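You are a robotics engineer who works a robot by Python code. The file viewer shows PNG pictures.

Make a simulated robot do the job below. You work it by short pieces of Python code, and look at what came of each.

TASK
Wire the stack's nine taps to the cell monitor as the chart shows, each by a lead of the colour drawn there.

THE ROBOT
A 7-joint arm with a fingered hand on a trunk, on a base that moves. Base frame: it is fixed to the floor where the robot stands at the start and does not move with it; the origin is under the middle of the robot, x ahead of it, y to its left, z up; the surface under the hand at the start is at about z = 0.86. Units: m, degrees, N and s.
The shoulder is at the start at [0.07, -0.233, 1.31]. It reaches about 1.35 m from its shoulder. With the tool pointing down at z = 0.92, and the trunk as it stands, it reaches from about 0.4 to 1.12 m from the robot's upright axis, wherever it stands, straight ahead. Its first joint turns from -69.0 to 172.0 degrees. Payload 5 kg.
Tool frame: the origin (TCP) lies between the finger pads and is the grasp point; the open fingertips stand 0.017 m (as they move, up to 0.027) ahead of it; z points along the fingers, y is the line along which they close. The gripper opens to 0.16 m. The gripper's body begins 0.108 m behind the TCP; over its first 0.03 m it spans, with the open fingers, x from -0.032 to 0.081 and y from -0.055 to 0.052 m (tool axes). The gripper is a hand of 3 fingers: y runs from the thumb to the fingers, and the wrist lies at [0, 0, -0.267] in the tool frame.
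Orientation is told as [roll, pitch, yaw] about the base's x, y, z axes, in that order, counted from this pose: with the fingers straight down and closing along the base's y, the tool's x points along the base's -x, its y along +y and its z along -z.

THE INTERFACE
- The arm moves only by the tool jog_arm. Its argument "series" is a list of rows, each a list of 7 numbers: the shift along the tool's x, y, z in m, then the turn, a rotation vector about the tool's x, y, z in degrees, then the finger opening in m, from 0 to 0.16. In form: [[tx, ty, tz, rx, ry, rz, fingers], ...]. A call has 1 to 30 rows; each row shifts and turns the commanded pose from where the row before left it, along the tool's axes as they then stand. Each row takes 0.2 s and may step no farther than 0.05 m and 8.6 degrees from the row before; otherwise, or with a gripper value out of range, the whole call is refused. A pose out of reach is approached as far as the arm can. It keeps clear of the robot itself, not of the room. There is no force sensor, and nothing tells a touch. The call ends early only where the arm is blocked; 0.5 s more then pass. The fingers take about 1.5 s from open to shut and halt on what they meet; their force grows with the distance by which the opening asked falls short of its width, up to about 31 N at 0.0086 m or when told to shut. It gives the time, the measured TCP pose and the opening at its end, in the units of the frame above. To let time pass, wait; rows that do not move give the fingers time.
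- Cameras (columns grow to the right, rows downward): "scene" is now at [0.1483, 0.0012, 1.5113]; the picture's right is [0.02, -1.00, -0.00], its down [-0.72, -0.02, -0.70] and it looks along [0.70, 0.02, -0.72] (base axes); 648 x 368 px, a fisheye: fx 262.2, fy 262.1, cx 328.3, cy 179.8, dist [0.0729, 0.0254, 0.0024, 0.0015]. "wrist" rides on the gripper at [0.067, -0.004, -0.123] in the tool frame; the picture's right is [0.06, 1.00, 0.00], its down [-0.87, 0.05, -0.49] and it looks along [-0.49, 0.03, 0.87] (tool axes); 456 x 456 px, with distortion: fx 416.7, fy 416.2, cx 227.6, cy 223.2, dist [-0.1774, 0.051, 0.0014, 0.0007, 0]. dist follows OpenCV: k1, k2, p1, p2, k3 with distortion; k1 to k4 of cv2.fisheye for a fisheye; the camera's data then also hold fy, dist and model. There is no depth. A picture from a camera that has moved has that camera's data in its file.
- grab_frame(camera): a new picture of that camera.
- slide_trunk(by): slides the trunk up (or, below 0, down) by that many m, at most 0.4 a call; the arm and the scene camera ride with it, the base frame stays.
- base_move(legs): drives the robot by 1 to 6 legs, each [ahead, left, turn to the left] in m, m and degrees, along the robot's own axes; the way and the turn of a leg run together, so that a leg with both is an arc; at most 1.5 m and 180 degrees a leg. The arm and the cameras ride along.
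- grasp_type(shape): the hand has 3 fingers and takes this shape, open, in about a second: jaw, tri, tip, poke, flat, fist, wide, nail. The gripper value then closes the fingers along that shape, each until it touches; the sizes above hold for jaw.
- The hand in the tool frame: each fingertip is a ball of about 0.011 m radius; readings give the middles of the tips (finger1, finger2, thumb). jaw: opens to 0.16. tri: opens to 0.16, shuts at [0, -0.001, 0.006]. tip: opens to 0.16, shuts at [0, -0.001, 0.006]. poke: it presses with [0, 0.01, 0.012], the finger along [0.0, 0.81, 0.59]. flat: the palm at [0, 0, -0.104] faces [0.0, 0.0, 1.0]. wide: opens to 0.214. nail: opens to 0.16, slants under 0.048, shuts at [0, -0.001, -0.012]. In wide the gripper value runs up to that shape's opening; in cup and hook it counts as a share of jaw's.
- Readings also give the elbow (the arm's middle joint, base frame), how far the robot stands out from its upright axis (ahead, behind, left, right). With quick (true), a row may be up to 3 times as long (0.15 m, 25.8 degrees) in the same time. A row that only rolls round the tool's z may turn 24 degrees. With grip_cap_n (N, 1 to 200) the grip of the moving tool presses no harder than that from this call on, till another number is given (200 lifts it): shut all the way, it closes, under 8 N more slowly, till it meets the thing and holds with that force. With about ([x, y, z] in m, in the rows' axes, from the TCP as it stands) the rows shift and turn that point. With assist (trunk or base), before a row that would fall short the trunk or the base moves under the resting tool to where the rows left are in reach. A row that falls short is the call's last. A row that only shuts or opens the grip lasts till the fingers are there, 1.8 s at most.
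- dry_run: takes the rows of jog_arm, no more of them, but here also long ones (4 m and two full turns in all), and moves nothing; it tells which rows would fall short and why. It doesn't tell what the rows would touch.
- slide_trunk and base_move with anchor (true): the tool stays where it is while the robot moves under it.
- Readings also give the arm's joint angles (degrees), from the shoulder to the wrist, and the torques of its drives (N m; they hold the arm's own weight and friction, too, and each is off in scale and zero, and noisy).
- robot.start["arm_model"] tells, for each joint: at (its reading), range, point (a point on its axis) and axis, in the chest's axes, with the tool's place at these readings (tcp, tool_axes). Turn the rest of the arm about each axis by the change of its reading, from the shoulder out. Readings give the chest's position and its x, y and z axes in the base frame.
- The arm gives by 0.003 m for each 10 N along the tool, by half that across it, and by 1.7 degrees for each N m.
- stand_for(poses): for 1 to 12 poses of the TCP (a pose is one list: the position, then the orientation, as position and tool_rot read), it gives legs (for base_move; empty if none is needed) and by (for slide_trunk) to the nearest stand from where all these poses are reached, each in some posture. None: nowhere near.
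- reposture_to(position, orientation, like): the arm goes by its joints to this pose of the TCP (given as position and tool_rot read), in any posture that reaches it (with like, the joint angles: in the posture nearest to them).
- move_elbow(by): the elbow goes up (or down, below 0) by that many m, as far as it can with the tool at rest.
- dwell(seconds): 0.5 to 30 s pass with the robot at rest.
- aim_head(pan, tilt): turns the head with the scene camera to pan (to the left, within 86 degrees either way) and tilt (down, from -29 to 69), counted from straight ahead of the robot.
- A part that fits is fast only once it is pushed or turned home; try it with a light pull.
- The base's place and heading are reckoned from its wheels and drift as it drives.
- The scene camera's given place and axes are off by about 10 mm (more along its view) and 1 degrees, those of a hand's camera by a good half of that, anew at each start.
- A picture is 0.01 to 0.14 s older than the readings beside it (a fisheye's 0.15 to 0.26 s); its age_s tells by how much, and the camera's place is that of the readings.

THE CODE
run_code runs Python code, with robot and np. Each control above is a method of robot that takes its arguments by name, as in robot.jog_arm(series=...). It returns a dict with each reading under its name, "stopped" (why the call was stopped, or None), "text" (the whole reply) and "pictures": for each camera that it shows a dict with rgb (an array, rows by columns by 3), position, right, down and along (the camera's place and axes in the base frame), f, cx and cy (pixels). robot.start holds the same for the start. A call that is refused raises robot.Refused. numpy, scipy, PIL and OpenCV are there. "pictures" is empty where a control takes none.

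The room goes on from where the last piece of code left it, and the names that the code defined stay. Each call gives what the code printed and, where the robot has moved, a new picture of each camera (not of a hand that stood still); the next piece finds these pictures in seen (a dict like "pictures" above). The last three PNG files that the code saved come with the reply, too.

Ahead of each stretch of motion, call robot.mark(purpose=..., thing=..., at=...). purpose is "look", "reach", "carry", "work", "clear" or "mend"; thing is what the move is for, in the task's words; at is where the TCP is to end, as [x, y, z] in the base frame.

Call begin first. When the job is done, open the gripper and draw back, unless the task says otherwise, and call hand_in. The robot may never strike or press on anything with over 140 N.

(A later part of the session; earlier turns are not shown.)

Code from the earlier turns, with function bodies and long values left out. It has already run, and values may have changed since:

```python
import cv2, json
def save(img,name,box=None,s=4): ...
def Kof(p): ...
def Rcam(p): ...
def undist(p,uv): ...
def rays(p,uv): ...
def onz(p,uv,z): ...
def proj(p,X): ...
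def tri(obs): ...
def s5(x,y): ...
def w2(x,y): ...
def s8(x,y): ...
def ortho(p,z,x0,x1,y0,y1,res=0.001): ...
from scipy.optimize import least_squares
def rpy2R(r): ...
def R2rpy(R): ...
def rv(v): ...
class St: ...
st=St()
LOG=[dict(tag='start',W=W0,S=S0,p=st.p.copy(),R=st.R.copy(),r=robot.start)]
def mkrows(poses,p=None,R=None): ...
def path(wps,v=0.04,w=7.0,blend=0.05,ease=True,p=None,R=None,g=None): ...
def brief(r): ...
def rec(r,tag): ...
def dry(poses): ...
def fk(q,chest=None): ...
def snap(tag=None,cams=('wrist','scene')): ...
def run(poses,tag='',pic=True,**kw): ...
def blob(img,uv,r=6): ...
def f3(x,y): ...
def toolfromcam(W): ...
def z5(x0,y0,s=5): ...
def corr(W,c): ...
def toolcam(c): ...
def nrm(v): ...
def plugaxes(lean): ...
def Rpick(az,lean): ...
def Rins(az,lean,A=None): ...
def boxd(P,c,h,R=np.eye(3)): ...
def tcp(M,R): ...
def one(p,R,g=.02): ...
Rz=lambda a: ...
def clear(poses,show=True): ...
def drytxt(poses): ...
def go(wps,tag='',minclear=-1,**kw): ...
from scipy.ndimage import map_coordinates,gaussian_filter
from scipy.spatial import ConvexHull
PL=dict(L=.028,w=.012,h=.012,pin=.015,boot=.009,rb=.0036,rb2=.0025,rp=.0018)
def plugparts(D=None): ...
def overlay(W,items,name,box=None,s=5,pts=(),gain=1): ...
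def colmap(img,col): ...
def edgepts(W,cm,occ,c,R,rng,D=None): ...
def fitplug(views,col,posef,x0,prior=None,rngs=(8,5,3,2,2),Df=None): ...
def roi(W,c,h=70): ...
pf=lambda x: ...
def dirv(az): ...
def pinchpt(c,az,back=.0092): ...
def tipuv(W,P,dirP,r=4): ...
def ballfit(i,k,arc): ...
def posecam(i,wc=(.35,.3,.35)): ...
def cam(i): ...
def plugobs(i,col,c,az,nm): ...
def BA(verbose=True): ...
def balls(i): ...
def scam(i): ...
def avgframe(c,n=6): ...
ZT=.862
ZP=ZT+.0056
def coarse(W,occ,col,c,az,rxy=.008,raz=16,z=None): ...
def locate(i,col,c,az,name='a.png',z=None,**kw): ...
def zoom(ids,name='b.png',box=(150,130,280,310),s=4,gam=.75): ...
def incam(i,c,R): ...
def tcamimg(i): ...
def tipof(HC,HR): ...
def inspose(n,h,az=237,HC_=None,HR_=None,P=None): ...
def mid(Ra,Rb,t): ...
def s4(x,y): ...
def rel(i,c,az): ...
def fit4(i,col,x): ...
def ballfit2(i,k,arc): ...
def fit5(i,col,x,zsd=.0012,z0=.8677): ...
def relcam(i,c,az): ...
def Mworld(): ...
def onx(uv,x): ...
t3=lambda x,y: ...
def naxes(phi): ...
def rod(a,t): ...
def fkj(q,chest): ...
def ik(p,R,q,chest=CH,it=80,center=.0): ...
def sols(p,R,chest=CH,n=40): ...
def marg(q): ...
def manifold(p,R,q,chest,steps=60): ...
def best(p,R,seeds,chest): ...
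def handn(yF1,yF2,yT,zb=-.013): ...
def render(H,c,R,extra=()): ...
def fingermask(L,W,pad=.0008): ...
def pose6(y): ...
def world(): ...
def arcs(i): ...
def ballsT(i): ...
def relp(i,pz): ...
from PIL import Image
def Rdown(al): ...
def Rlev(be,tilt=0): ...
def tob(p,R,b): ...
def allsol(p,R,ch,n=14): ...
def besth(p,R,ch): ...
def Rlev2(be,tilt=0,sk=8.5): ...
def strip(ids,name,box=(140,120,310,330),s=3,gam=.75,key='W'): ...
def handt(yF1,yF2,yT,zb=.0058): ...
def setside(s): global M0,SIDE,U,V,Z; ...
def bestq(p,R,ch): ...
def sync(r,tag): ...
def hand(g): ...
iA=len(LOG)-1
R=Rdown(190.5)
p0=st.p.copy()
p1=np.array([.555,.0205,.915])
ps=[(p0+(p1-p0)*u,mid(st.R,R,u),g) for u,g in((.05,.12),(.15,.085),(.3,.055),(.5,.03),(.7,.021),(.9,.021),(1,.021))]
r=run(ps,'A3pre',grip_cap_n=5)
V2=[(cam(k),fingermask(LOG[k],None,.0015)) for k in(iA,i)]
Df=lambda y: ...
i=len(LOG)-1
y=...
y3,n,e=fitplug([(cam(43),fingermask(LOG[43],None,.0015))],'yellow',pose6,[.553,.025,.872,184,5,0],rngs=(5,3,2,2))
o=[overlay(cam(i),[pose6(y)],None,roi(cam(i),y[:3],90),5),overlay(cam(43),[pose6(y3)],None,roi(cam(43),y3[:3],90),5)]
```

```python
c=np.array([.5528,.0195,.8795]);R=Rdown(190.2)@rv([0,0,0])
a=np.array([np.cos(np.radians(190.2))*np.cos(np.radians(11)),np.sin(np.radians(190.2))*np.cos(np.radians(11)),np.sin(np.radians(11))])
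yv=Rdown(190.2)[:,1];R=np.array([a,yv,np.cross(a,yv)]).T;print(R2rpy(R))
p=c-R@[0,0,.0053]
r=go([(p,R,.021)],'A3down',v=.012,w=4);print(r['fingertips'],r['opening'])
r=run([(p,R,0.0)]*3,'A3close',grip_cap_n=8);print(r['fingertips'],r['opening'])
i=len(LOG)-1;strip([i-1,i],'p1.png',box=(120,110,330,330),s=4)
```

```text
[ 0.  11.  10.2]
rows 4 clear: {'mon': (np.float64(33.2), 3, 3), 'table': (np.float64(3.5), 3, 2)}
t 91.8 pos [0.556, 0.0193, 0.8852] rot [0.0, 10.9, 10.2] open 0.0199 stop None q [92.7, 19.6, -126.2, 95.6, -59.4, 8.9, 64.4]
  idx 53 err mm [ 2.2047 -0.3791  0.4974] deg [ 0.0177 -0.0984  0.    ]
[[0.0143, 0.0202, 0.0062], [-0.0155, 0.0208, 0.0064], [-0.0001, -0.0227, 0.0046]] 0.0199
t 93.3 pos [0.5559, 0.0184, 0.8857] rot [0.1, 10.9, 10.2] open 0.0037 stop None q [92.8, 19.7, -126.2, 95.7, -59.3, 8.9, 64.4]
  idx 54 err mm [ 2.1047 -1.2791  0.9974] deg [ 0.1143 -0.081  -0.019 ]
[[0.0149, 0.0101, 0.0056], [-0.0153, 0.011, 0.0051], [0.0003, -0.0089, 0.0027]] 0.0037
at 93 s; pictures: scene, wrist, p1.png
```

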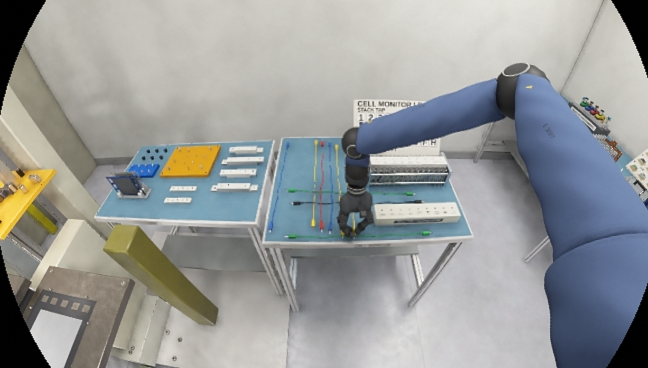

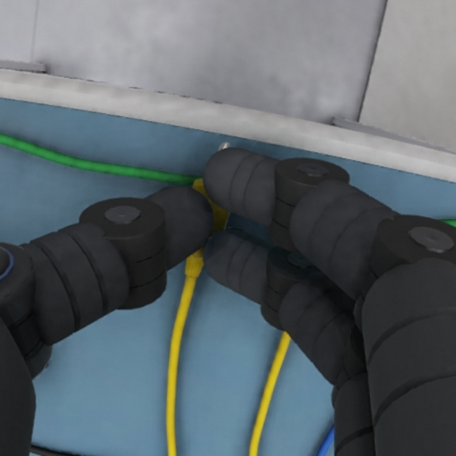

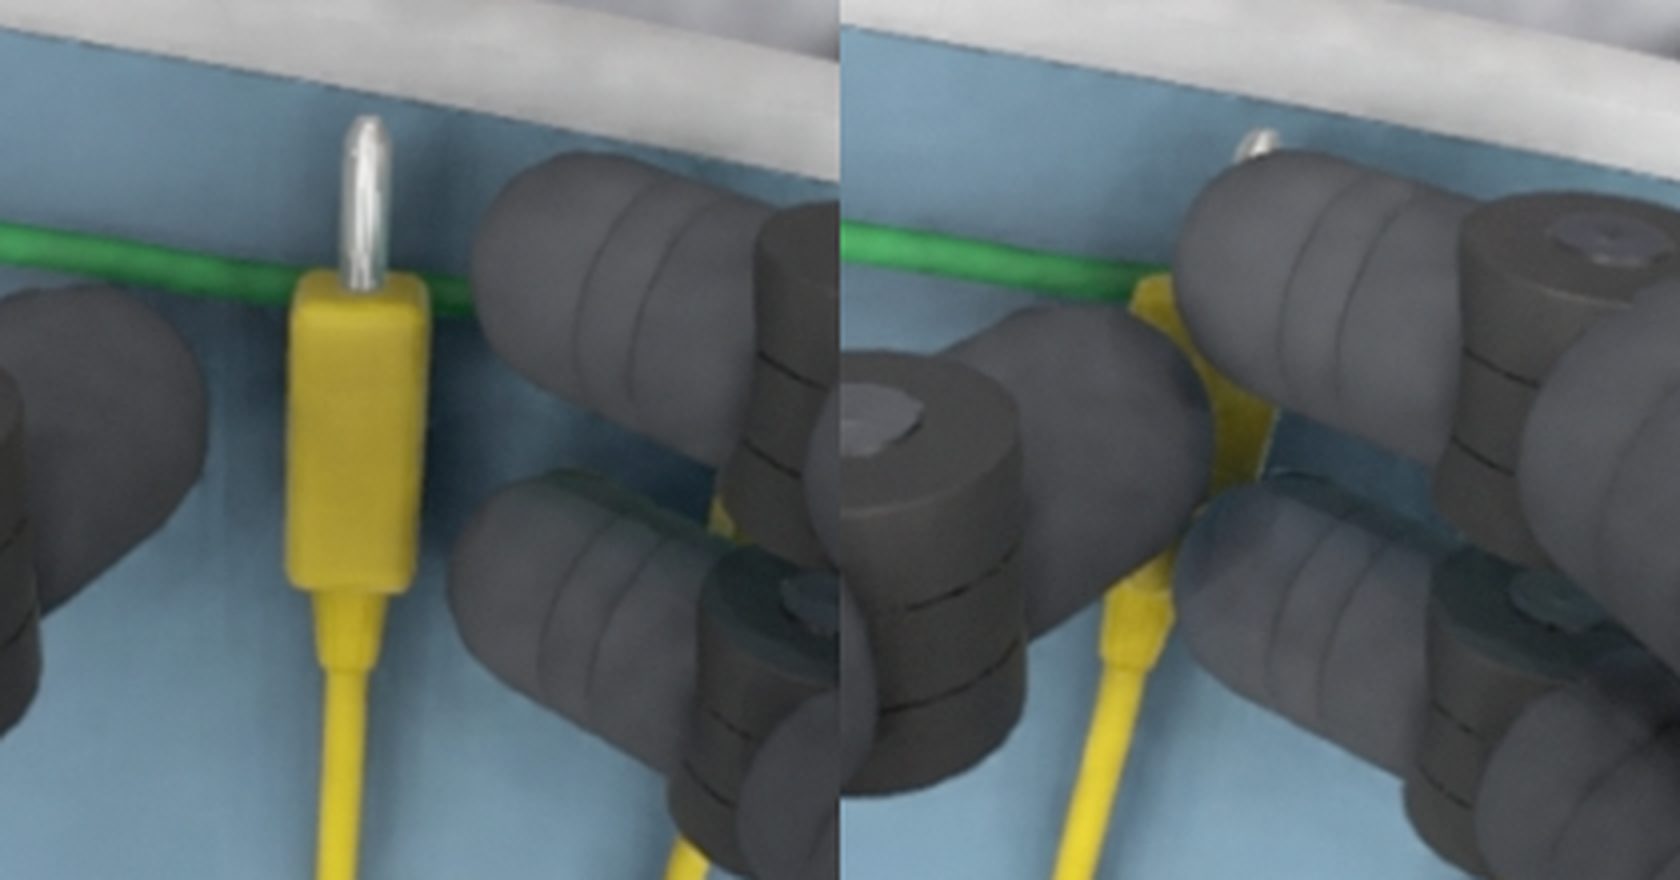

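```python
V3=[(cam(k),fingermask(LOG[k],None,.0015)) for k in(51,52,53)]
Df=lambda y:dict(PL,L=y[6],w=y[7],h=y[7],boot=y[8],rb=y[9],rb2=y[10])
y,n,e=fitplug(V3,'yellow',pose6,[.555,.0200,.872,190,10,0,.027,.0115,.01,.0042,.003],rngs=(8,5,3,2,2),Df=Df);print(y,n,e)
y1,n,e=fitplug(V3[2:],'yellow',pose6,y[:6],rngs=(5,3,2,2));print('53 alone',y1,n,e, relp(53,pose6(y1)))
print(ballsT(53)*1e3,ballsT(54)*1e3, balls(53))
for k in(51,52,53): print(k,cam(k)['position'],LOG[k]['p'],LOG[k]['pc'],posecam(k)[1])
o=[overlay(W_,[pose6(y)],None,roi(W_,y[:3],70),4) for W_,_ in V3]
Image.fromarray(np.concatenate(o,1)).save('p2.png')
```

```text
[  0.5599   0.0206   0.864  204.7296  45.401   -8.214   -0.0026   0.0139   0.0092   0.0049  -0.003 ] [20, 24, 26] 0.5946802719555204
53 alone [  0.5552   0.0205   0.8787 190.4766  26.8668   1.1314] [77] 0.31278556491706433 [[ 15.8432 -19.2032  -4.9315]
 [-12.9328 -18.8355   3.5947]
 [  2.0179  23.9472  -0.3236]]
[[ 15.0072  20.4983   6.5262]
 [-15.0062  20.4445   6.2337]
 [  0.0053 -22.4798   5.0549]] [[ 14.9904   9.1822   4.8941]
 [-15.0057  10.1266   4.7458]
 [  0.0011  -8.4518   2.6622]] [[ 0.5362  0.0361  0.8813]
 [ 0.5649  0.0418  0.8754]
 [ 0.558  -0.0036  0.8801]]
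51 [0.4828 0.0201 1.0681] [0.5508 0.023  0.9508] [0.5508 0.023  0.9508] [0.5512 0.0228 0.9504]
52 [0.4881 0.0099 1.0322] [0.5553 0.0203 0.9144] [0.555  0.0205 0.915 ] [0.5555 0.0197 0.9142]
53 [0.5107 0.0136 1.0134] [0.556  0.0193 0.8852] [0.5538 0.0197 0.8847] [0.5548 0.0189 0.8847]
at 93 s; pictures: p2.png
```

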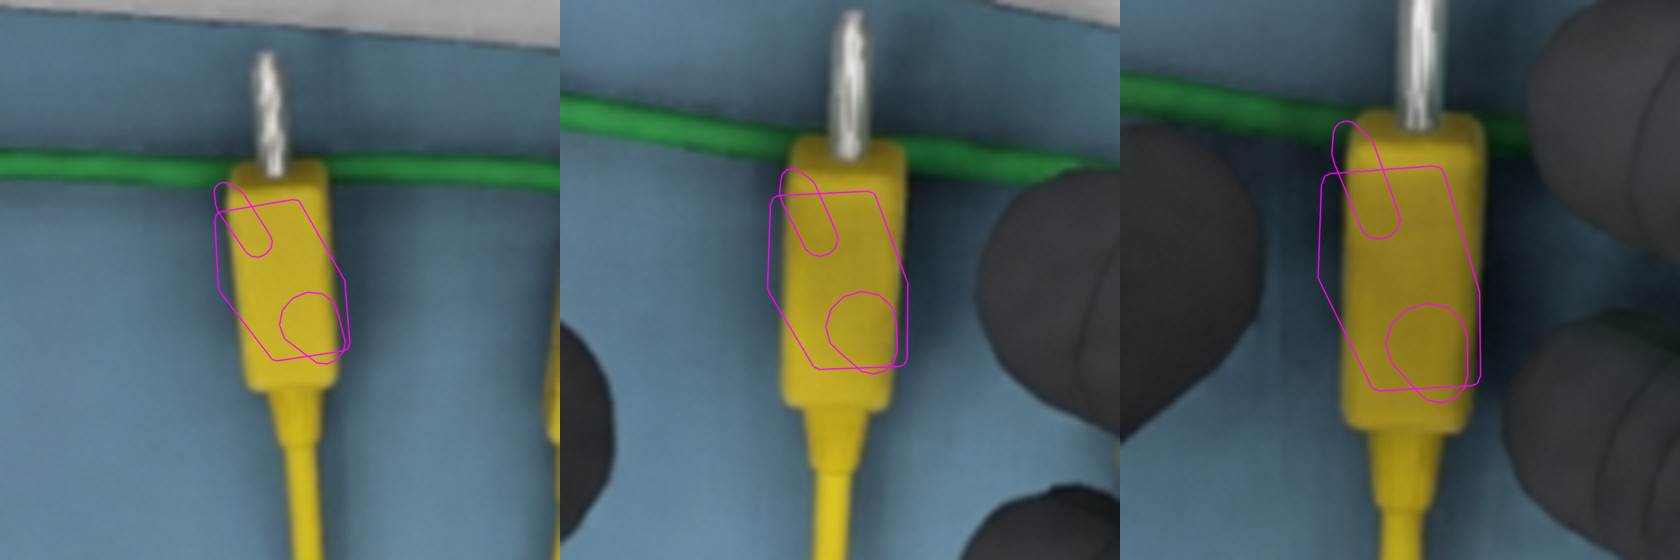

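```python
def lincol(img,col):
    a=img.astype(float);R,G,B_=a[...,0],a[...,1],a[...,2]
    return {'yellow':(R+G)/2-B_,'red':R-(G+B_)/2,'green':G-(R+B_)/2,'blue':B_-(R+G)/2,'black':-(R+G+B_)/3}[col]
def edges2(W,col,occ,c,R,rng,D=None,usepin=False):
    body,pin,boot=plugparts(D);out=[];img=W['rgb'].astype(float);cm=colmap(W['rgb'],col);lc=lincol(W['rgb'],col)
    uvs=[proj(W,p@R.T+c) for p in(body,boot)];hl=[ConvexHull(u).vertices for u in uvs];up=proj(W,pin@R.T+c);up=up[ConvexHull(up).vertices].astype(np.float32)
    for k,part in enumerate((body,boot)):
        uv=uvs[k];h=hl[k];other=uvs[1-k][hl[1-k]].astype(np.float32)
        for i,j in zip(h,np.roll(h,-1)):
            d=uv[j]-uv[i];n=np.linalg.norm(d)
            if n<4: continue
            if k==1 and abs(part[i][0]-part[j][0])<.002: continue
            nn=np.array([d[1],-d[0]])/n
            for t in (np.arange(int(n/2))+.5)/int(n/2):
                q=uv[i]+d*t
                if cv2.pointPolygonTest(other,(float(q[0]),float(q[1])),True)>-2 or cv2.pointPolygonTest(up,(float(q[0]),float(q[1])),True)>-1.5: continue
                ss=np.arange(-rng-4,rng+4.01,.25);Q=q+ss[:,None]*nn
                if Q.min()<1 or Q.max()>454: continue
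                if occ is not None and occ[int(round(q[1]+2*nn[1])),int(round(q[0]+2*nn[0]))]|occ[int(round(q[1])),int(round(q[0]))]: continue
                f=lambda im:map_coordinates(im,[Q[:,1],Q[:,0]],order=1)
                pr=f(lc);gr=-(pr[8:]-pr[:-8]);s2=ss[4:-4];ok=np.abs(s2)<=rng
                a=np.argmax(gr*np.exp(-(s2/(rng*1.5))**2)*ok)
                if gr[a]<10: continue
                a+=4;m=f(cm)
                if a<10 or a>len(ss)-11 or m[a-10]<.45 or m[a+10]>m[a-10]-.25: continue
                C=np.stack([f(img[...,ch]) for ch in range(3)],1)[a-9:a+10];dv=C[0]-C[-1]
                u=np.clip((C-C[-1])@dv/(dv@dv),-.1,1.1);s0=ss[a-9]+.25*(u.sum()-.5*(u[0]+u[-1]))
                out.append((k,i,j,t,nn,q+s0*nn))
    return out
def fit2(views,col,posef,x0,prior=None,rngs=(5,3,2,2),Df=None,pts=()):
    """views (W,occ); pts: (view index, local point, uv, sigma)"""
    x=np.array(x0,float)
    for rng in rngs:
        E=[edges2(W,col,occ,*posef(x),rng,Df(x) if Df else None) for W,occ in views]
        def res(x):
            c,R=posef(x);body,pin,boot=plugparts(Df(x) if Df else None);o=[]
            for (W,_),e in zip(views,E):
                if not e: continue
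                P=np.array([(body,boot)[k][i]*(1-t)+(body,boot)[k][j]*t for k,i,j,t,_,_ in e]);uv=proj(W,P@R.T+c)
                o+=list(((uv-np.array([a[5] for a in e]))*np.array([a[4] for a in e])).sum(1)*np.array([1 if a[0]==0 else .5 for a in e])/.5)
            for v,P,uv,sg in pts: o+=list((proj(views[v][0],R@P+c)[0]-uv)/sg)
            return np.r_[o,prior(x) if prior else []]
        s=least_squares(res,x,loss='soft_l1',x_scale='jac');x=s.x
    return x,[len(e) for e in E],round(float(np.sqrt(np.mean(s.fun**2))*.5),2)
VW=lambda k:(cam(k),fingermask(LOG[k],None,.0015))
for k,col,x0 in[(51,'yellow',[.5608,.0625,ZP,182,0,0]),(51,'blue',[.5808,.1072,ZP,177,0,0]),(51,'yellow',[.556,.0203,.871,190,5,0]),(52,'yellow',[.556,.0195,.871,190,5,0]),(53,'yellow',[.557,.02,.871,190,5,0]),(43,'yellow',[.553,.025,.872,184,5,0]),(26,'yellow',[.5883,.0289,ZP,184,0,0]),(27,'yellow',[.5883,.0289,ZP,184,0,0]),(5,'yellow',[.6151,.0727,ZP,184,0,0]),(6,'yellow',[.6151,.0727,ZP,184,0,0])]:
    x,_,_=fitplug([VW(k)],col,lambda y:pose6(np.r_[y[0],y[1],x0[2],y[2],x0[4],0]),[x0[0],x0[1],x0[3]],rngs=(8,5,3))
    y,n,e=fit2([VW(k)],col,pose6,[x[0],x[1],x0[2],x[2],x0[4],0],rngs=(3,2,2));print(k,col,y,n,e)
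```

```text
51 yellow [  0.5602   0.0625   0.8678 183.1741   3.135   -2.9369] [62] 0.21
51 blue [  0.5778   0.1046   0.8731 179.053    2.2251  -1.7234] [56] 0.19
51 yellow [  0.5532   0.0204   0.8786 189.6108  17.007    1.8371] [60] 0.13
52 yellow [  0.5535   0.0196   0.8762 190.1992  13.3814   0.0931] [71] 0.1
53 yellow [  0.5549   0.0204   0.875  190.3465  14.4889   0.0405] [88] 0.13
43 yellow [  0.5535   0.0251   0.8717 183.7624   3.588    2.0087] [72] 0.2
26 yellow [  0.5883   0.0281   0.8679 186.9313  -0.0152  -0.1298] [61] 0.15
27 yellow [  0.5783   0.0294   0.862  184.2518   5.5599  -1.6653] [57] 1.08
5 yellow [  0.6148   0.0729   0.8669 184.9979   3.725    4.7224] [40] 0.11
6 yellow [  0.6163   0.0723   0.8697 183.7811  -1.0572  -0.0937] [65] 0.23
at 93 s; pictures: none, as the robot has not moved
```

```python
robot.mark(purpose="mend",thing="the first yellow plug, which the fingers closed over",at=[0.555,0.0205,0.882])
def Rplug3(az,pitch):
    a=np.array([np.cos(np.radians(az))*np.cos(np.radians(pitch)),np.sin(np.radians(az))*np.cos(np.radians(pitch)),np.sin(np.radians(pitch))])
    yv=Rdown(az)[:,1];return np.array([a,yv,np.cross(a,yv)]).T
R=Rplug3(190.2,7);p=np.array([.5535,.0203,.8757])-R@[0,0,.0053]
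r=run([(st.p,st.R,.021),((st.p+p)/2,mid(st.R,R,.5),.021),(p,R,.021)],'A3down2');print(r['fingertips'],r['opening'],r['joint torques'])
i=len(LOG)-1
y,n,e=fit2([VW(i)],'yellow',pose6,[.555,.0204,.874,190,12,0],rngs=(8,5,3,2,2));print(y,n,e);print(relp(i,pose6(y)),balls(i)[:,2]-ZT)
overlay(cam(i),[pose6(y)],'p1.png',(120,110,330,330),4);
```

```text
t 95.9 pos [0.5554, 0.0198, 0.8809] rot [0.2, 7.1, 10.2] open 0.022 stop None q [92.6, 20.8, -126.2, 98.2, -57.6, 3.8, 65.6]
  idx 55 err mm [ 1.2643 -0.6144 -0.0605] deg [ 0.1776  0.1336 -0.0245]
[[0.0144, 0.0207, 0.0061], [-0.0152, 0.0205, 0.0063], [-0.0001, -0.0223, 0.0042]] 0.022 [55.1, 1.75, 8.44, -0.71, 0.87, -0.35, 0.11]
[  0.5434  -0.0102   0.9316 212.5156 -13.5409 -71.8605] [0] nan
[[ -4.8678  41.7258 -59.3079]
 [-31.1443  54.1439 -51.7949]
 [ -2.3808  56.5639 -17.3611]] [0.0145 0.0106 0.0145]
at 96 s; pictures: scene, wrist, p1.png
```

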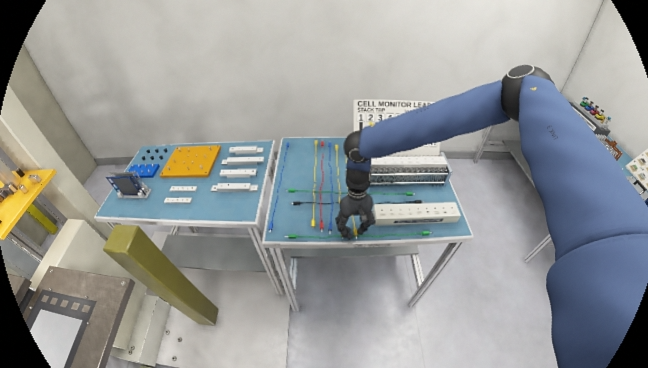

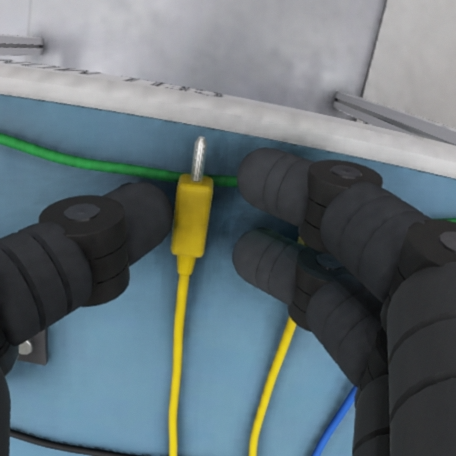

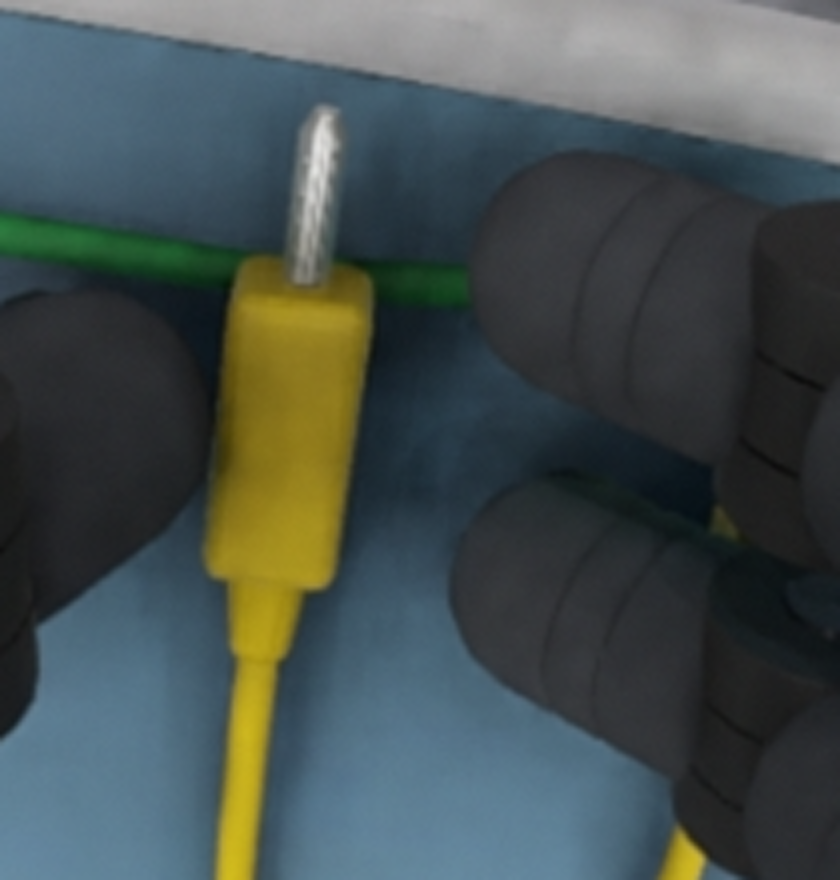

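```python
i=len(LOG)-1;c=onz(cam(i),np.array([[192.5,217.]]),.873)[0]
y,n,e=fit2([VW(i)],'yellow',pose6,[*c,187,12,0],rngs=(4,3,2,2));print(y,n,e);print(relp(i,pose6(y)),balls(i)[:,2]-ZT)
overlay(cam(i),[pose6(y)],'p1.png',(120,110,330,330),4);
```

```text
[  0.5545   0.0146   0.8749 184.8721  11.0986   0.6801] [71] 0.17
[[ 17.0047 -23.1718  -1.7435]
 [-12.7252 -26.2702   1.0209]
 [ -1.6645  17.2625  -0.1862]] [0.0145 0.0106 0.0145]
at 96 s; pictures: p1.png
```

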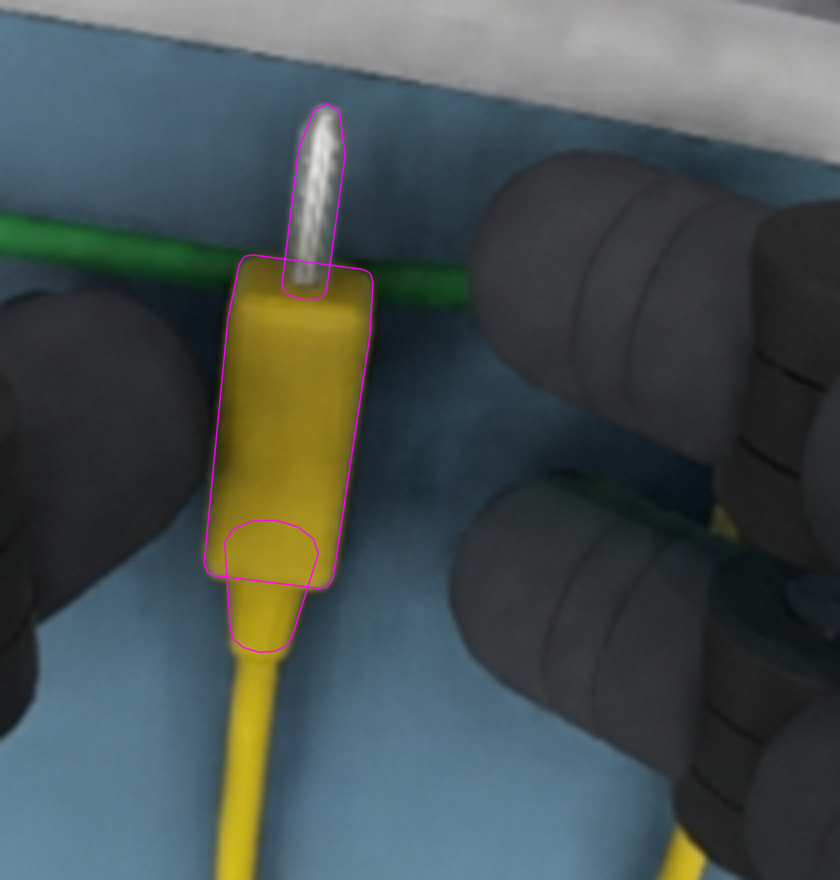

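```python
R=Rplug3(185,7);p=st.p+[-.0012,-.0042,0]
r=run([(p,R,.021),(p,R,0.),(p,R,0.),(p,R,0.)],'A3close2',grip_cap_n=6);print(r['fingertips'],r['opening'])
i=len(LOG)-1;print(ballsT(i)*1e3)
strip([i-1,i],'p1.png',box=(120,110,330,330),s=4)
```

```text
t 97.7 pos [0.5529, 0.0139, 0.8814] rot [-0.1, 7.1, 4.9] open 0.0066 stop None q [92.1, 21.9, -125.3, 98.5, -58.0, 3.4, 70.1]
  idx 56 err mm [-0.0357 -2.3144  0.4395] deg [-0.1075  0.0911 -0.0877]
[[0.0148, 0.0118, 0.0059], [-0.0155, 0.0152, 0.0068], [-0.0001, -0.014, 0.0034]] 0.0066
[[ 15.0094  11.6887   6.2242]
 [-15.0135  14.849    5.673 ]
 [  0.0116 -14.3426   4.2146]]
at 98 s; pictures: scene, wrist, p1.png
```

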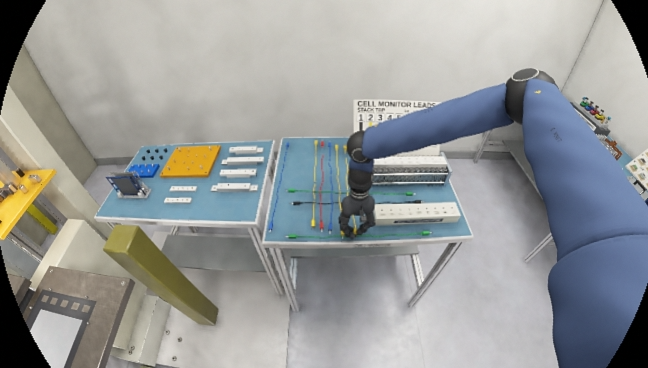

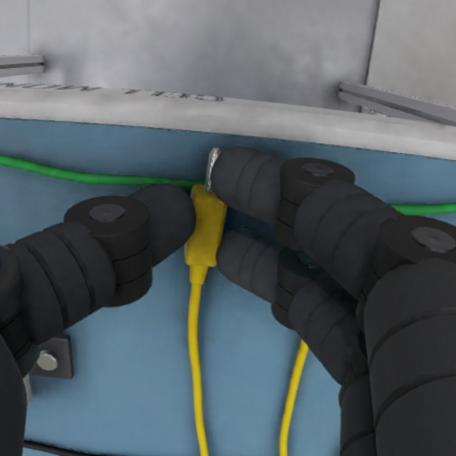

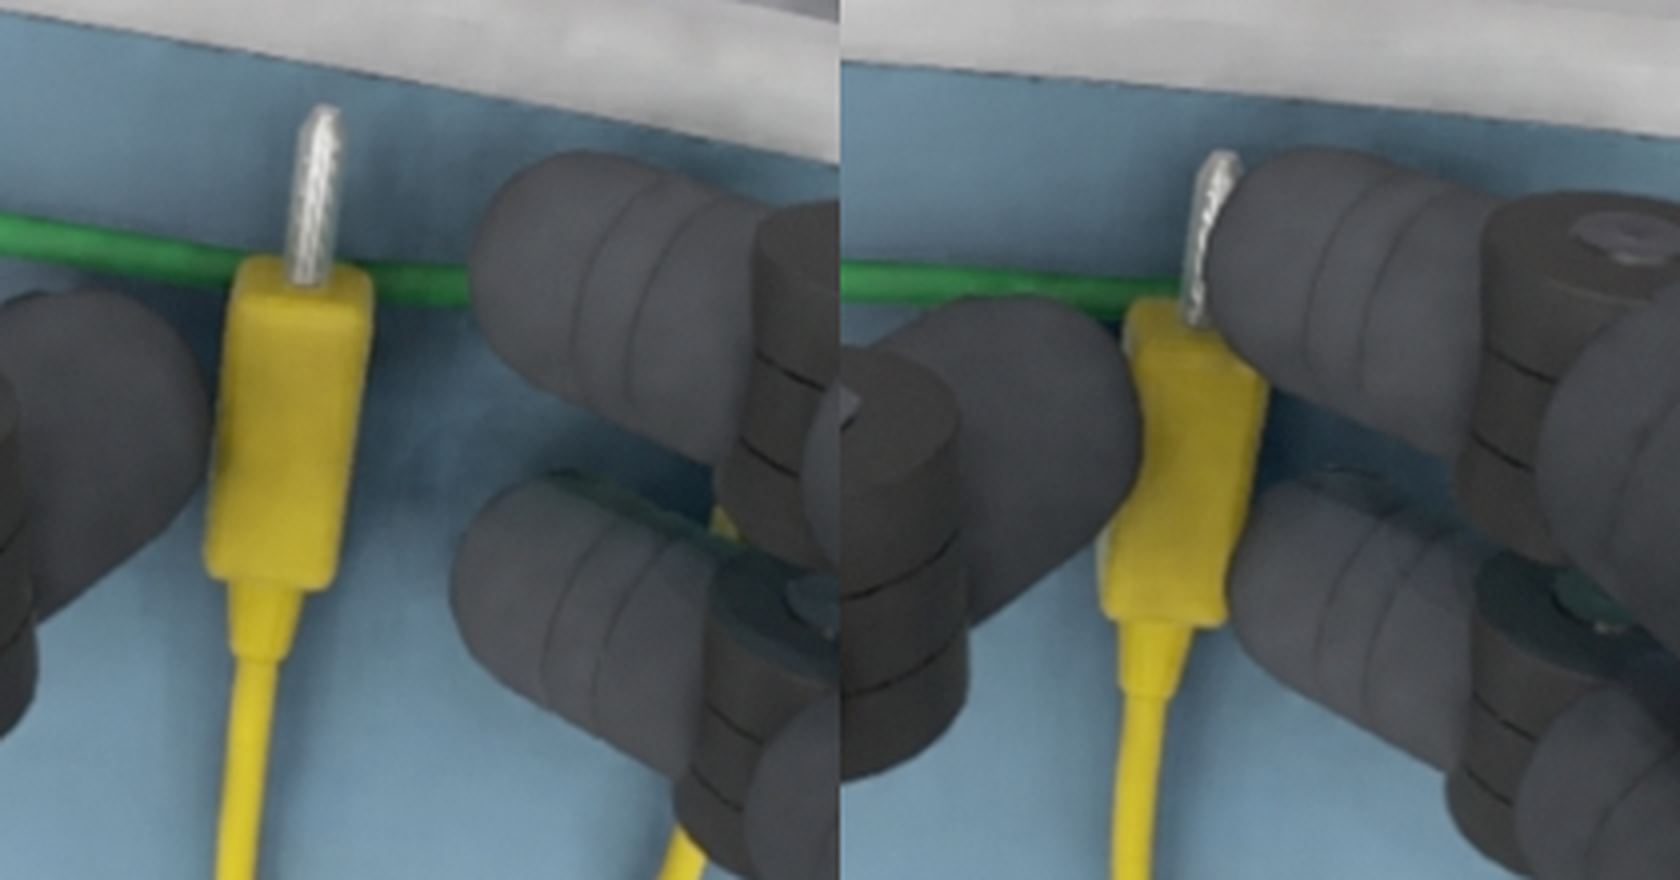

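```python
i=len(LOG)-1;c=onz(cam(i),np.array([[205.5,226.]]),.874)[0]
y,n,e=fit2([VW(i)],'yellow',pose6,[*c,182,10,0],rngs=(4,3,2,2));print(y,n,e);print(relp(i,pose6(y)))
robot.mark(purpose="carry",thing="the first yellow plug, over the table's edge to take it there by its flats",at=[0.40,0.03,0.87])
p=st.p.copy()
r=go([(p+[-.005,0,.016],None,None),(p+[-.06,.005,.018],Rplug3(184,0),None),((.405,.025,.878),Rplug3(182,-12),None)],'A3out',v=.02,w=5,blend=.015)
print(r['fingertips'],r['opening']);strip([i,i+1],'p1.png',box=(120,110,330,330),s=4)
```

```text
[  0.5555   0.0153   0.8753 179.8734  12.6022   5.414 ] [27] 0.13
[[ 19.0175  -9.9911  -1.5111]
 [-10.4238 -15.4505   2.3706]
 [  2.0867  14.8547   0.1105]]
rows 10 clear: {'table': (np.float64(8.6), 0, 2)}
t 100.2 pos [0.4044, 0.0235, 0.8785] rot [-0.2, -11.8, 2.2] open 0.0067 stop None q [87.6, 24.3, -125.3, 125.3, -61.5, -33.8, 94.3]
  idx 57 err mm [-0.6 -1.5  0.5] deg [-0.2029  0.1927  0.1588]
[[0.0149, 0.0107, 0.0057], [-0.0155, 0.0152, 0.0068], [-0.0001, -0.014, 0.0034]] 0.0067
at 100 s; pictures: scene, wrist, p1.png
```

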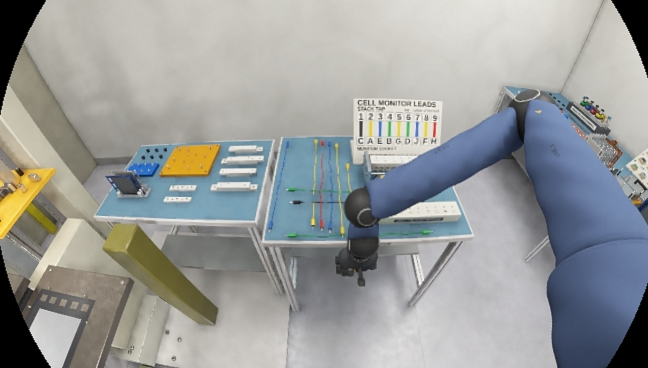

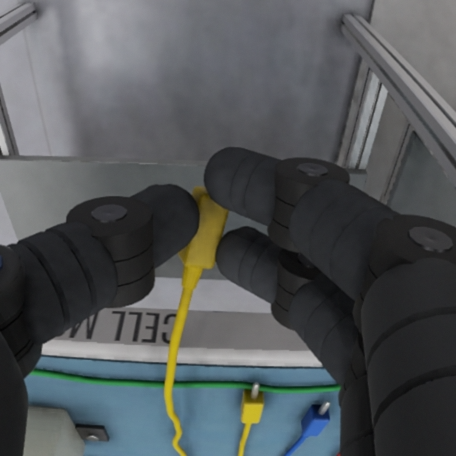

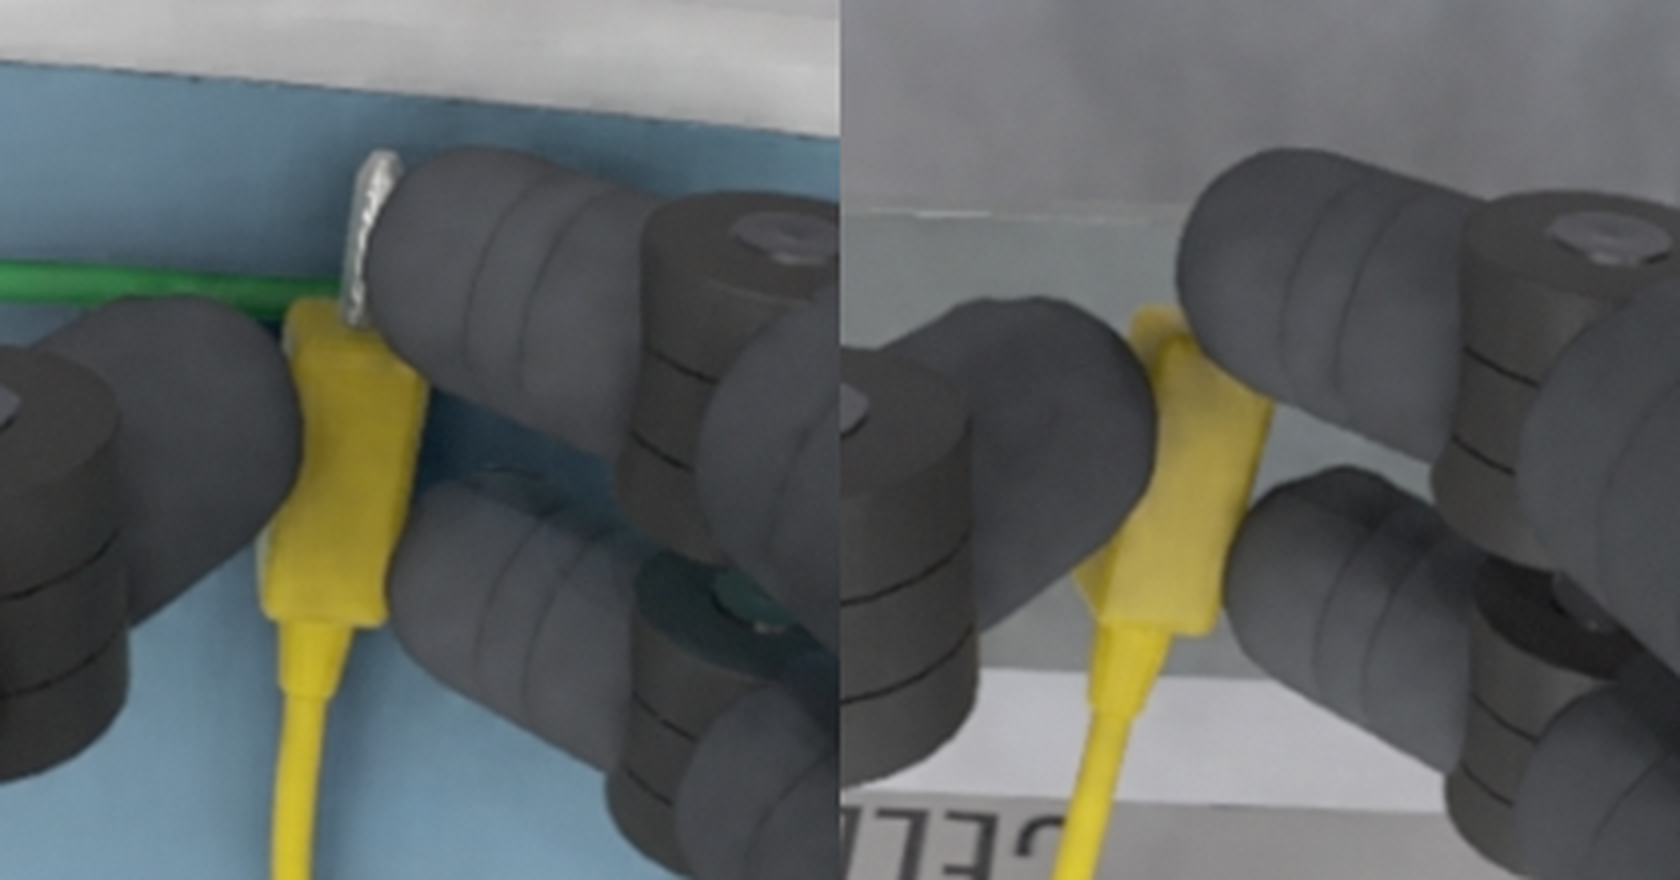

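```python
r=run([(st.p,st.R,.03),(st.p+[0,0,.0],st.R,.03)],'A3rel',grip_cap_n=200);print(r['fingertips'],r['opening'])
```

```text
t 101.9 pos [0.4049, 0.0236, 0.8788] rot [-0.3, -11.8, 2.2] open 0.0285 stop None q [87.7, 24.2, -125.3, 125.3, -61.5, -33.8, 94.3]
  idx 58 err mm [-0.1 -1.4  0.8] deg [-0.3007  0.1891  0.1381]
[[0.0149, 0.0254, 0.0064], [-0.0146, 0.0255, 0.0071], [0.0, -0.0264, 0.0046]] 0.0285
at 103 s; pictures: scene, wrist
```

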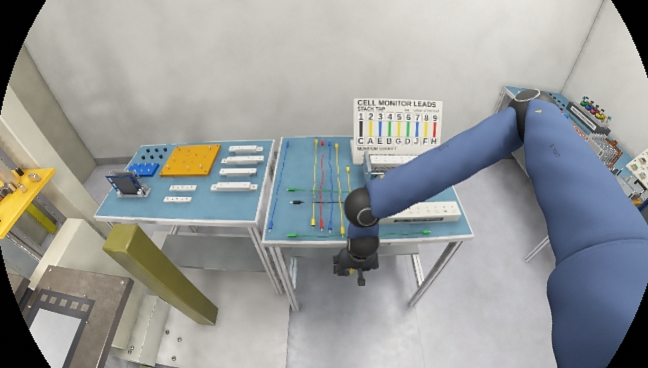

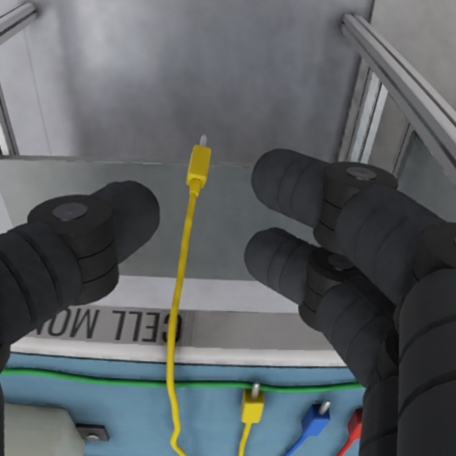

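```python
def guess(W,tip,boot,dist,rolls=(0,)):
    """plug pose from pin-tip and boot-end pixels; pin taken to point away from the camera"""
    d1,d2=rays(W,[tip,boot]);Ltot=PL['pin']+PL['L']+PL['boot'];B=W['position']+d2*dist
    b=d1@(B-W['position']);q=b*b-dist*dist+Ltot**2;T=W['position']+d1*(b+np.sqrt(max(q,0)))
    a=nrm(T-B);c=B+a*(PL['boot']+PL['L']/2);top=nrm(-d2+a*(d2@a))
    return c,np.array([a,np.cross(top,a),top]).T
def fitfree(views,col,c0,R0,pts=(),rolls=(0,22,45,-22),rngs=(4,3,2,2),prior=None):
    out=[]
    for ro in rolls:
        R1=R0@rv([ro,0,0]);pfn=lambda x,R1=R1:(c0+x[:3]*1e-3,R1@rv(x[3:6]))
        try: x,n,e=fit2(views,col,pfn,np.zeros(6),rngs=rngs,pts=pts,prior=(lambda x:np.r_[x[:3]/30,x[3:]/60]) if prior is None else (lambda x,pfn=pfn:prior(*pfn(x))))
        except Exception as ex: continue
        out.append((e+3/max(sum(n),1),e,n,*pfn(x)))
    out.sort(key=lambda a:a[0]);return out
def desc(c,R):
    a=R[:,0];h=nrm(np.cross([0,0,1],a)) if abs(a[2])<.999 else np.array([0,1.,0])
    return 'c %s droop %.1f az %.1f left %s'%(np.round(c,4),np.degrees(np.arcsin(-a[2])),np.degrees(np.arctan2(a[1],a[0]))%360,np.round(R[:,1],2))
TIP=np.array([PL['L']/2+PL['pin']-.0008,0,0])
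i=len(LOG)-1;LOG[i]['W']['rgb']=np.clip(avgframe('wrist',4),0,255).astype(np.uint8)
c0,R0=guess(cam(i),(203.5,136),(194,194),.245)
o=fitfree([VW(i)],'yellow',c0,R0,pts=[(0,TIP,(203.5,136.5),1.)])
for a in o: print(a[1:3],desc(*a[3:]))
overlay(cam(i),[o[0][3:]],'p1.png',(150,115,250,215),9);
save(np.clip(avgframe('scene',4),0,255).astype(np.uint8),'p2.png',(310,200,410,310),8)
```

```text
(0.22, [13]) c [0.4336 0.0179 0.8019] droop 83.5 az 124.2 left [-1.   -0.07  0.06]
(0.23, [12]) c [0.4453 0.0182 0.7818] droop 84.6 az 142.4 left [-0.76 -0.65  0.02]
(0.35, [13]) c [0.4306 0.0182 0.8048] droop 84.5 az 99.3 left [-0.05 -0.99 -0.09]
(0.7, [42]) c [0.4647 0.0133 0.7597] droop 71.2 az 173.5 left [-0.09 -1.   -0.01]
at 104 s; pictures: p1.png, p2.png
```

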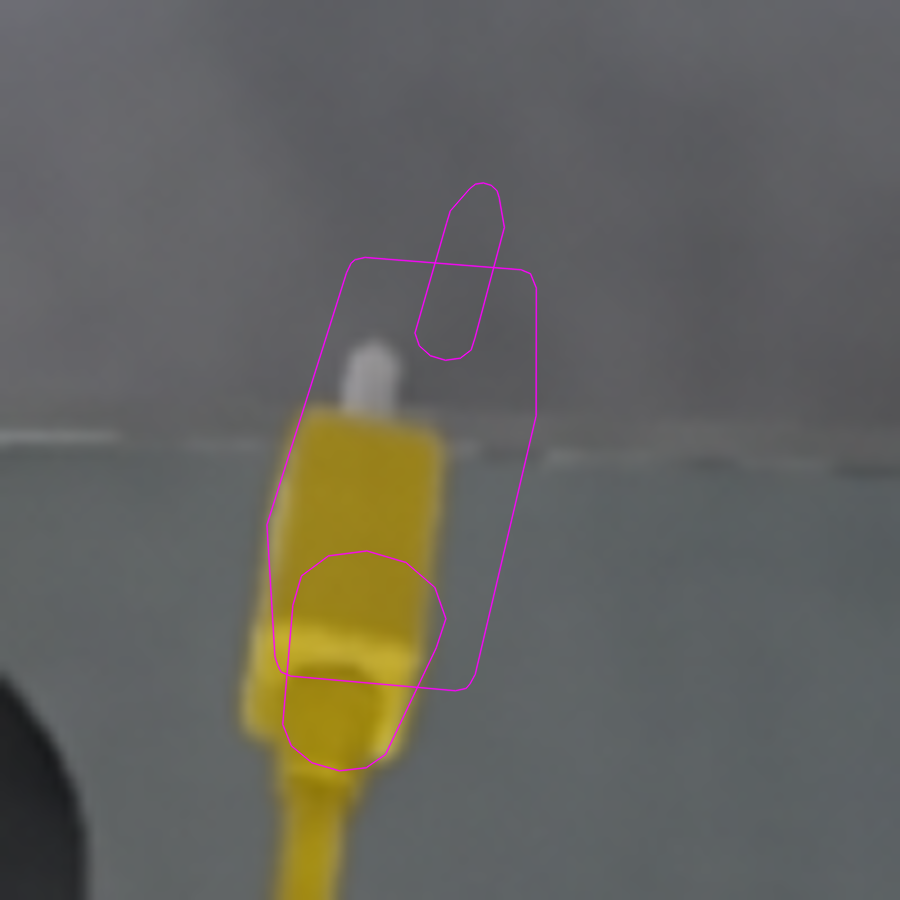

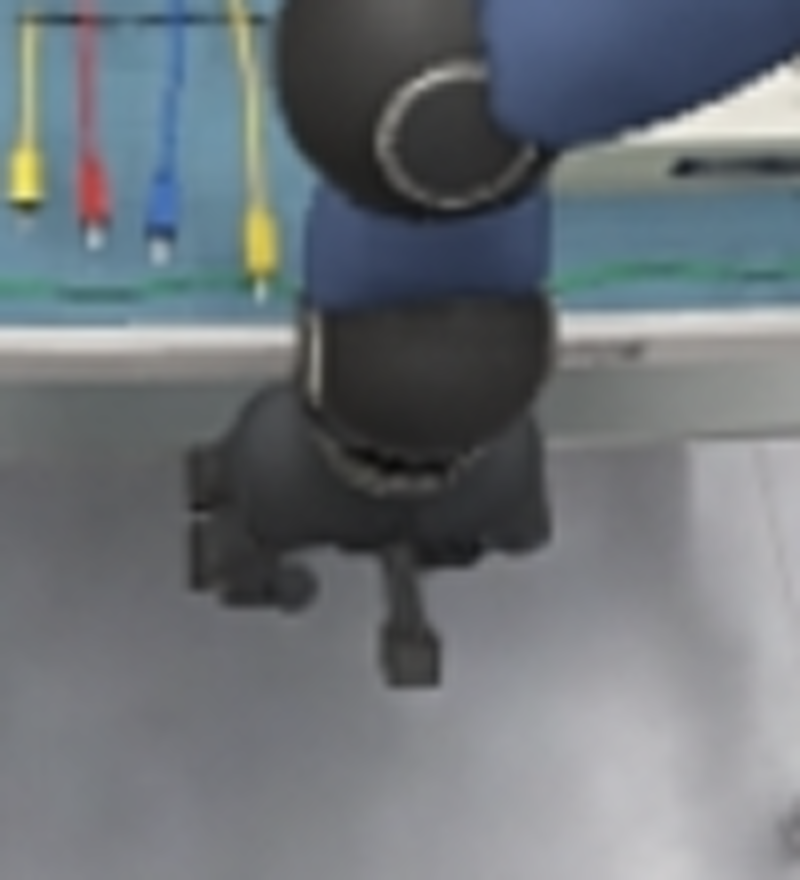

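```python
def fresh(n=3):
    P=[robot.grab_frame(camera='wrist')['pictures']['wrist'] for _ in range(n)]
    W=dict(P[-1]);W['rgb']=np.clip(np.mean([p['rgb'].astype(float) for p in P],0)+.5,0,255).astype(np.uint8);LOG[-1]['W']=W;return len(LOG)-1
old=LOG[i]['W']['rgb'].copy();fresh()
print(np.abs(old.astype(float)-LOG[i]['W']['rgb'])[140:215,170:215].mean())
c0,R0=guess(cam(i),(191.5,153.5),(185.5,201),.25)
o=fitfree([VW(i)],'yellow',c0,R0,pts=[(0,TIP,(191.2,153.5),1.)])
for a in o: print(a[1:3],desc(*a[3:]))
overlay(cam(i),[o[0][3:]],'p1.png',(150,130,240,220),9);
```

```text
3.0720987654320986
(0.12, [36]) c [0.4756 0.0122 0.7551] droop 85.6 az 178.6 left [-0.15 -0.99  0.01]
(0.12, [36]) c [0.4763 0.0122 0.754 ] droop 85.4 az 178.7 left [-0.16 -0.99  0.01]
(0.12, [35]) c [0.4778 0.012  0.7518] droop 85.1 az 179.3 left [-0.17 -0.99  0.01]
(0.26, [36]) c [0.4729 0.0126 0.7593] droop 85.2 az 165.5 left [-0.05 -1.   -0.02]
at 104 s; pictures: p1.png
```

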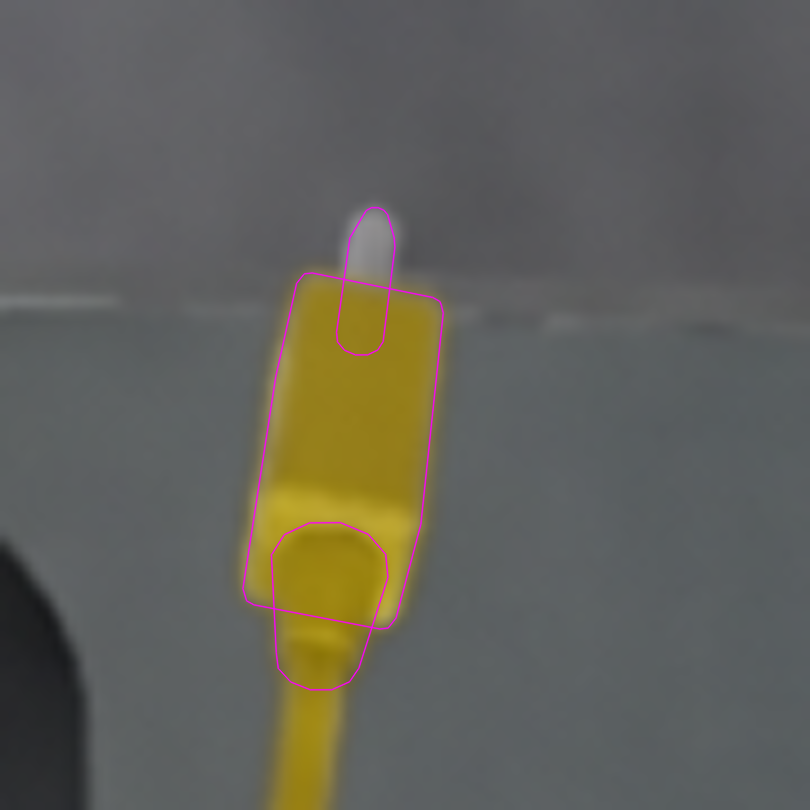

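```python
LG=122;SG=.0060   # lean of the grip; pinch point behind the body's middle
def flats(R,want):
    """roll the plug frame by quarter turns so that its top axis lies nearest to want"""
    return max((R@rv([90*k,0,0]) for k in range(4)),key=lambda Q:Q[:,2]@want)
def grippose(c,R,want=(1,0,0),L=None,s=None):
    Rp=flats(R,np.array(want,float));Rh=Rp@plugaxes(L or LG).T;return tcp(c-Rp[:,0]*(SG if s is None else s),Rh),Rh,Rp
_w1=world
def world():
    Wd=_w1();Wd['table']=(np.array([.835,-.03,ZT-.045]),np.array([.32,.41,.045]),Rz(2.9));return Wd
cH,RH=o[1][3:];iH=len(LOG)-1
p,Rh,Rp=grippose(cH,RH);print(p,R2rpy(Rh))
robot.mark(purpose="reach",thing="the first yellow plug, hanging at the edge",at=list(p))
clear([(p,Rh,.03)])
pre=p-Rp[:,2]*.028-Rp[:,0]*.006
r=go([(pre+[-.02,0,.03],Rh,.03),(pre,Rh,.03)],'B3pre',v=.03,w=7,blend=.02)
i=fresh()
o=fitfree([VW(i)],'yellow',cH,RH,rolls=(0,),rngs=(8,5,3,2,2))
for a in o: print(a[1:3],desc(*a[3:]))
overlay(cam(i),[o[0][3:]],'p1.png',roi(cam(i),cH,70),6);
```

```text
[0.4798 0.0076 0.7677] [ -36.8747  -61.3473 -177.6284]
rows 1 clear: {'table': (np.float64(-9.8), 0, 2)}
rows 8 clear: {'table': (np.float64(17.0), 7, 2)}
t 105.8 pos [0.4544, 0.0092, 0.776] rot [14.6, -23.5, -38.7] open 0.029 stop None q [73.8, 25.3, -124.2, 115.8, -58.9, -57.9, 122.7]
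  idx 59 err mm [ 1.6624 -2.8286  0.1034] deg [ 31.4856 -70.123  159.6406]
(0.2, [71]) c [0.4848 0.0136 0.747 ] droop 86.8 az 177.5 left [-0.08 -1.    0.  ]
at 106 s; pictures: scene, wrist, p1.png
```

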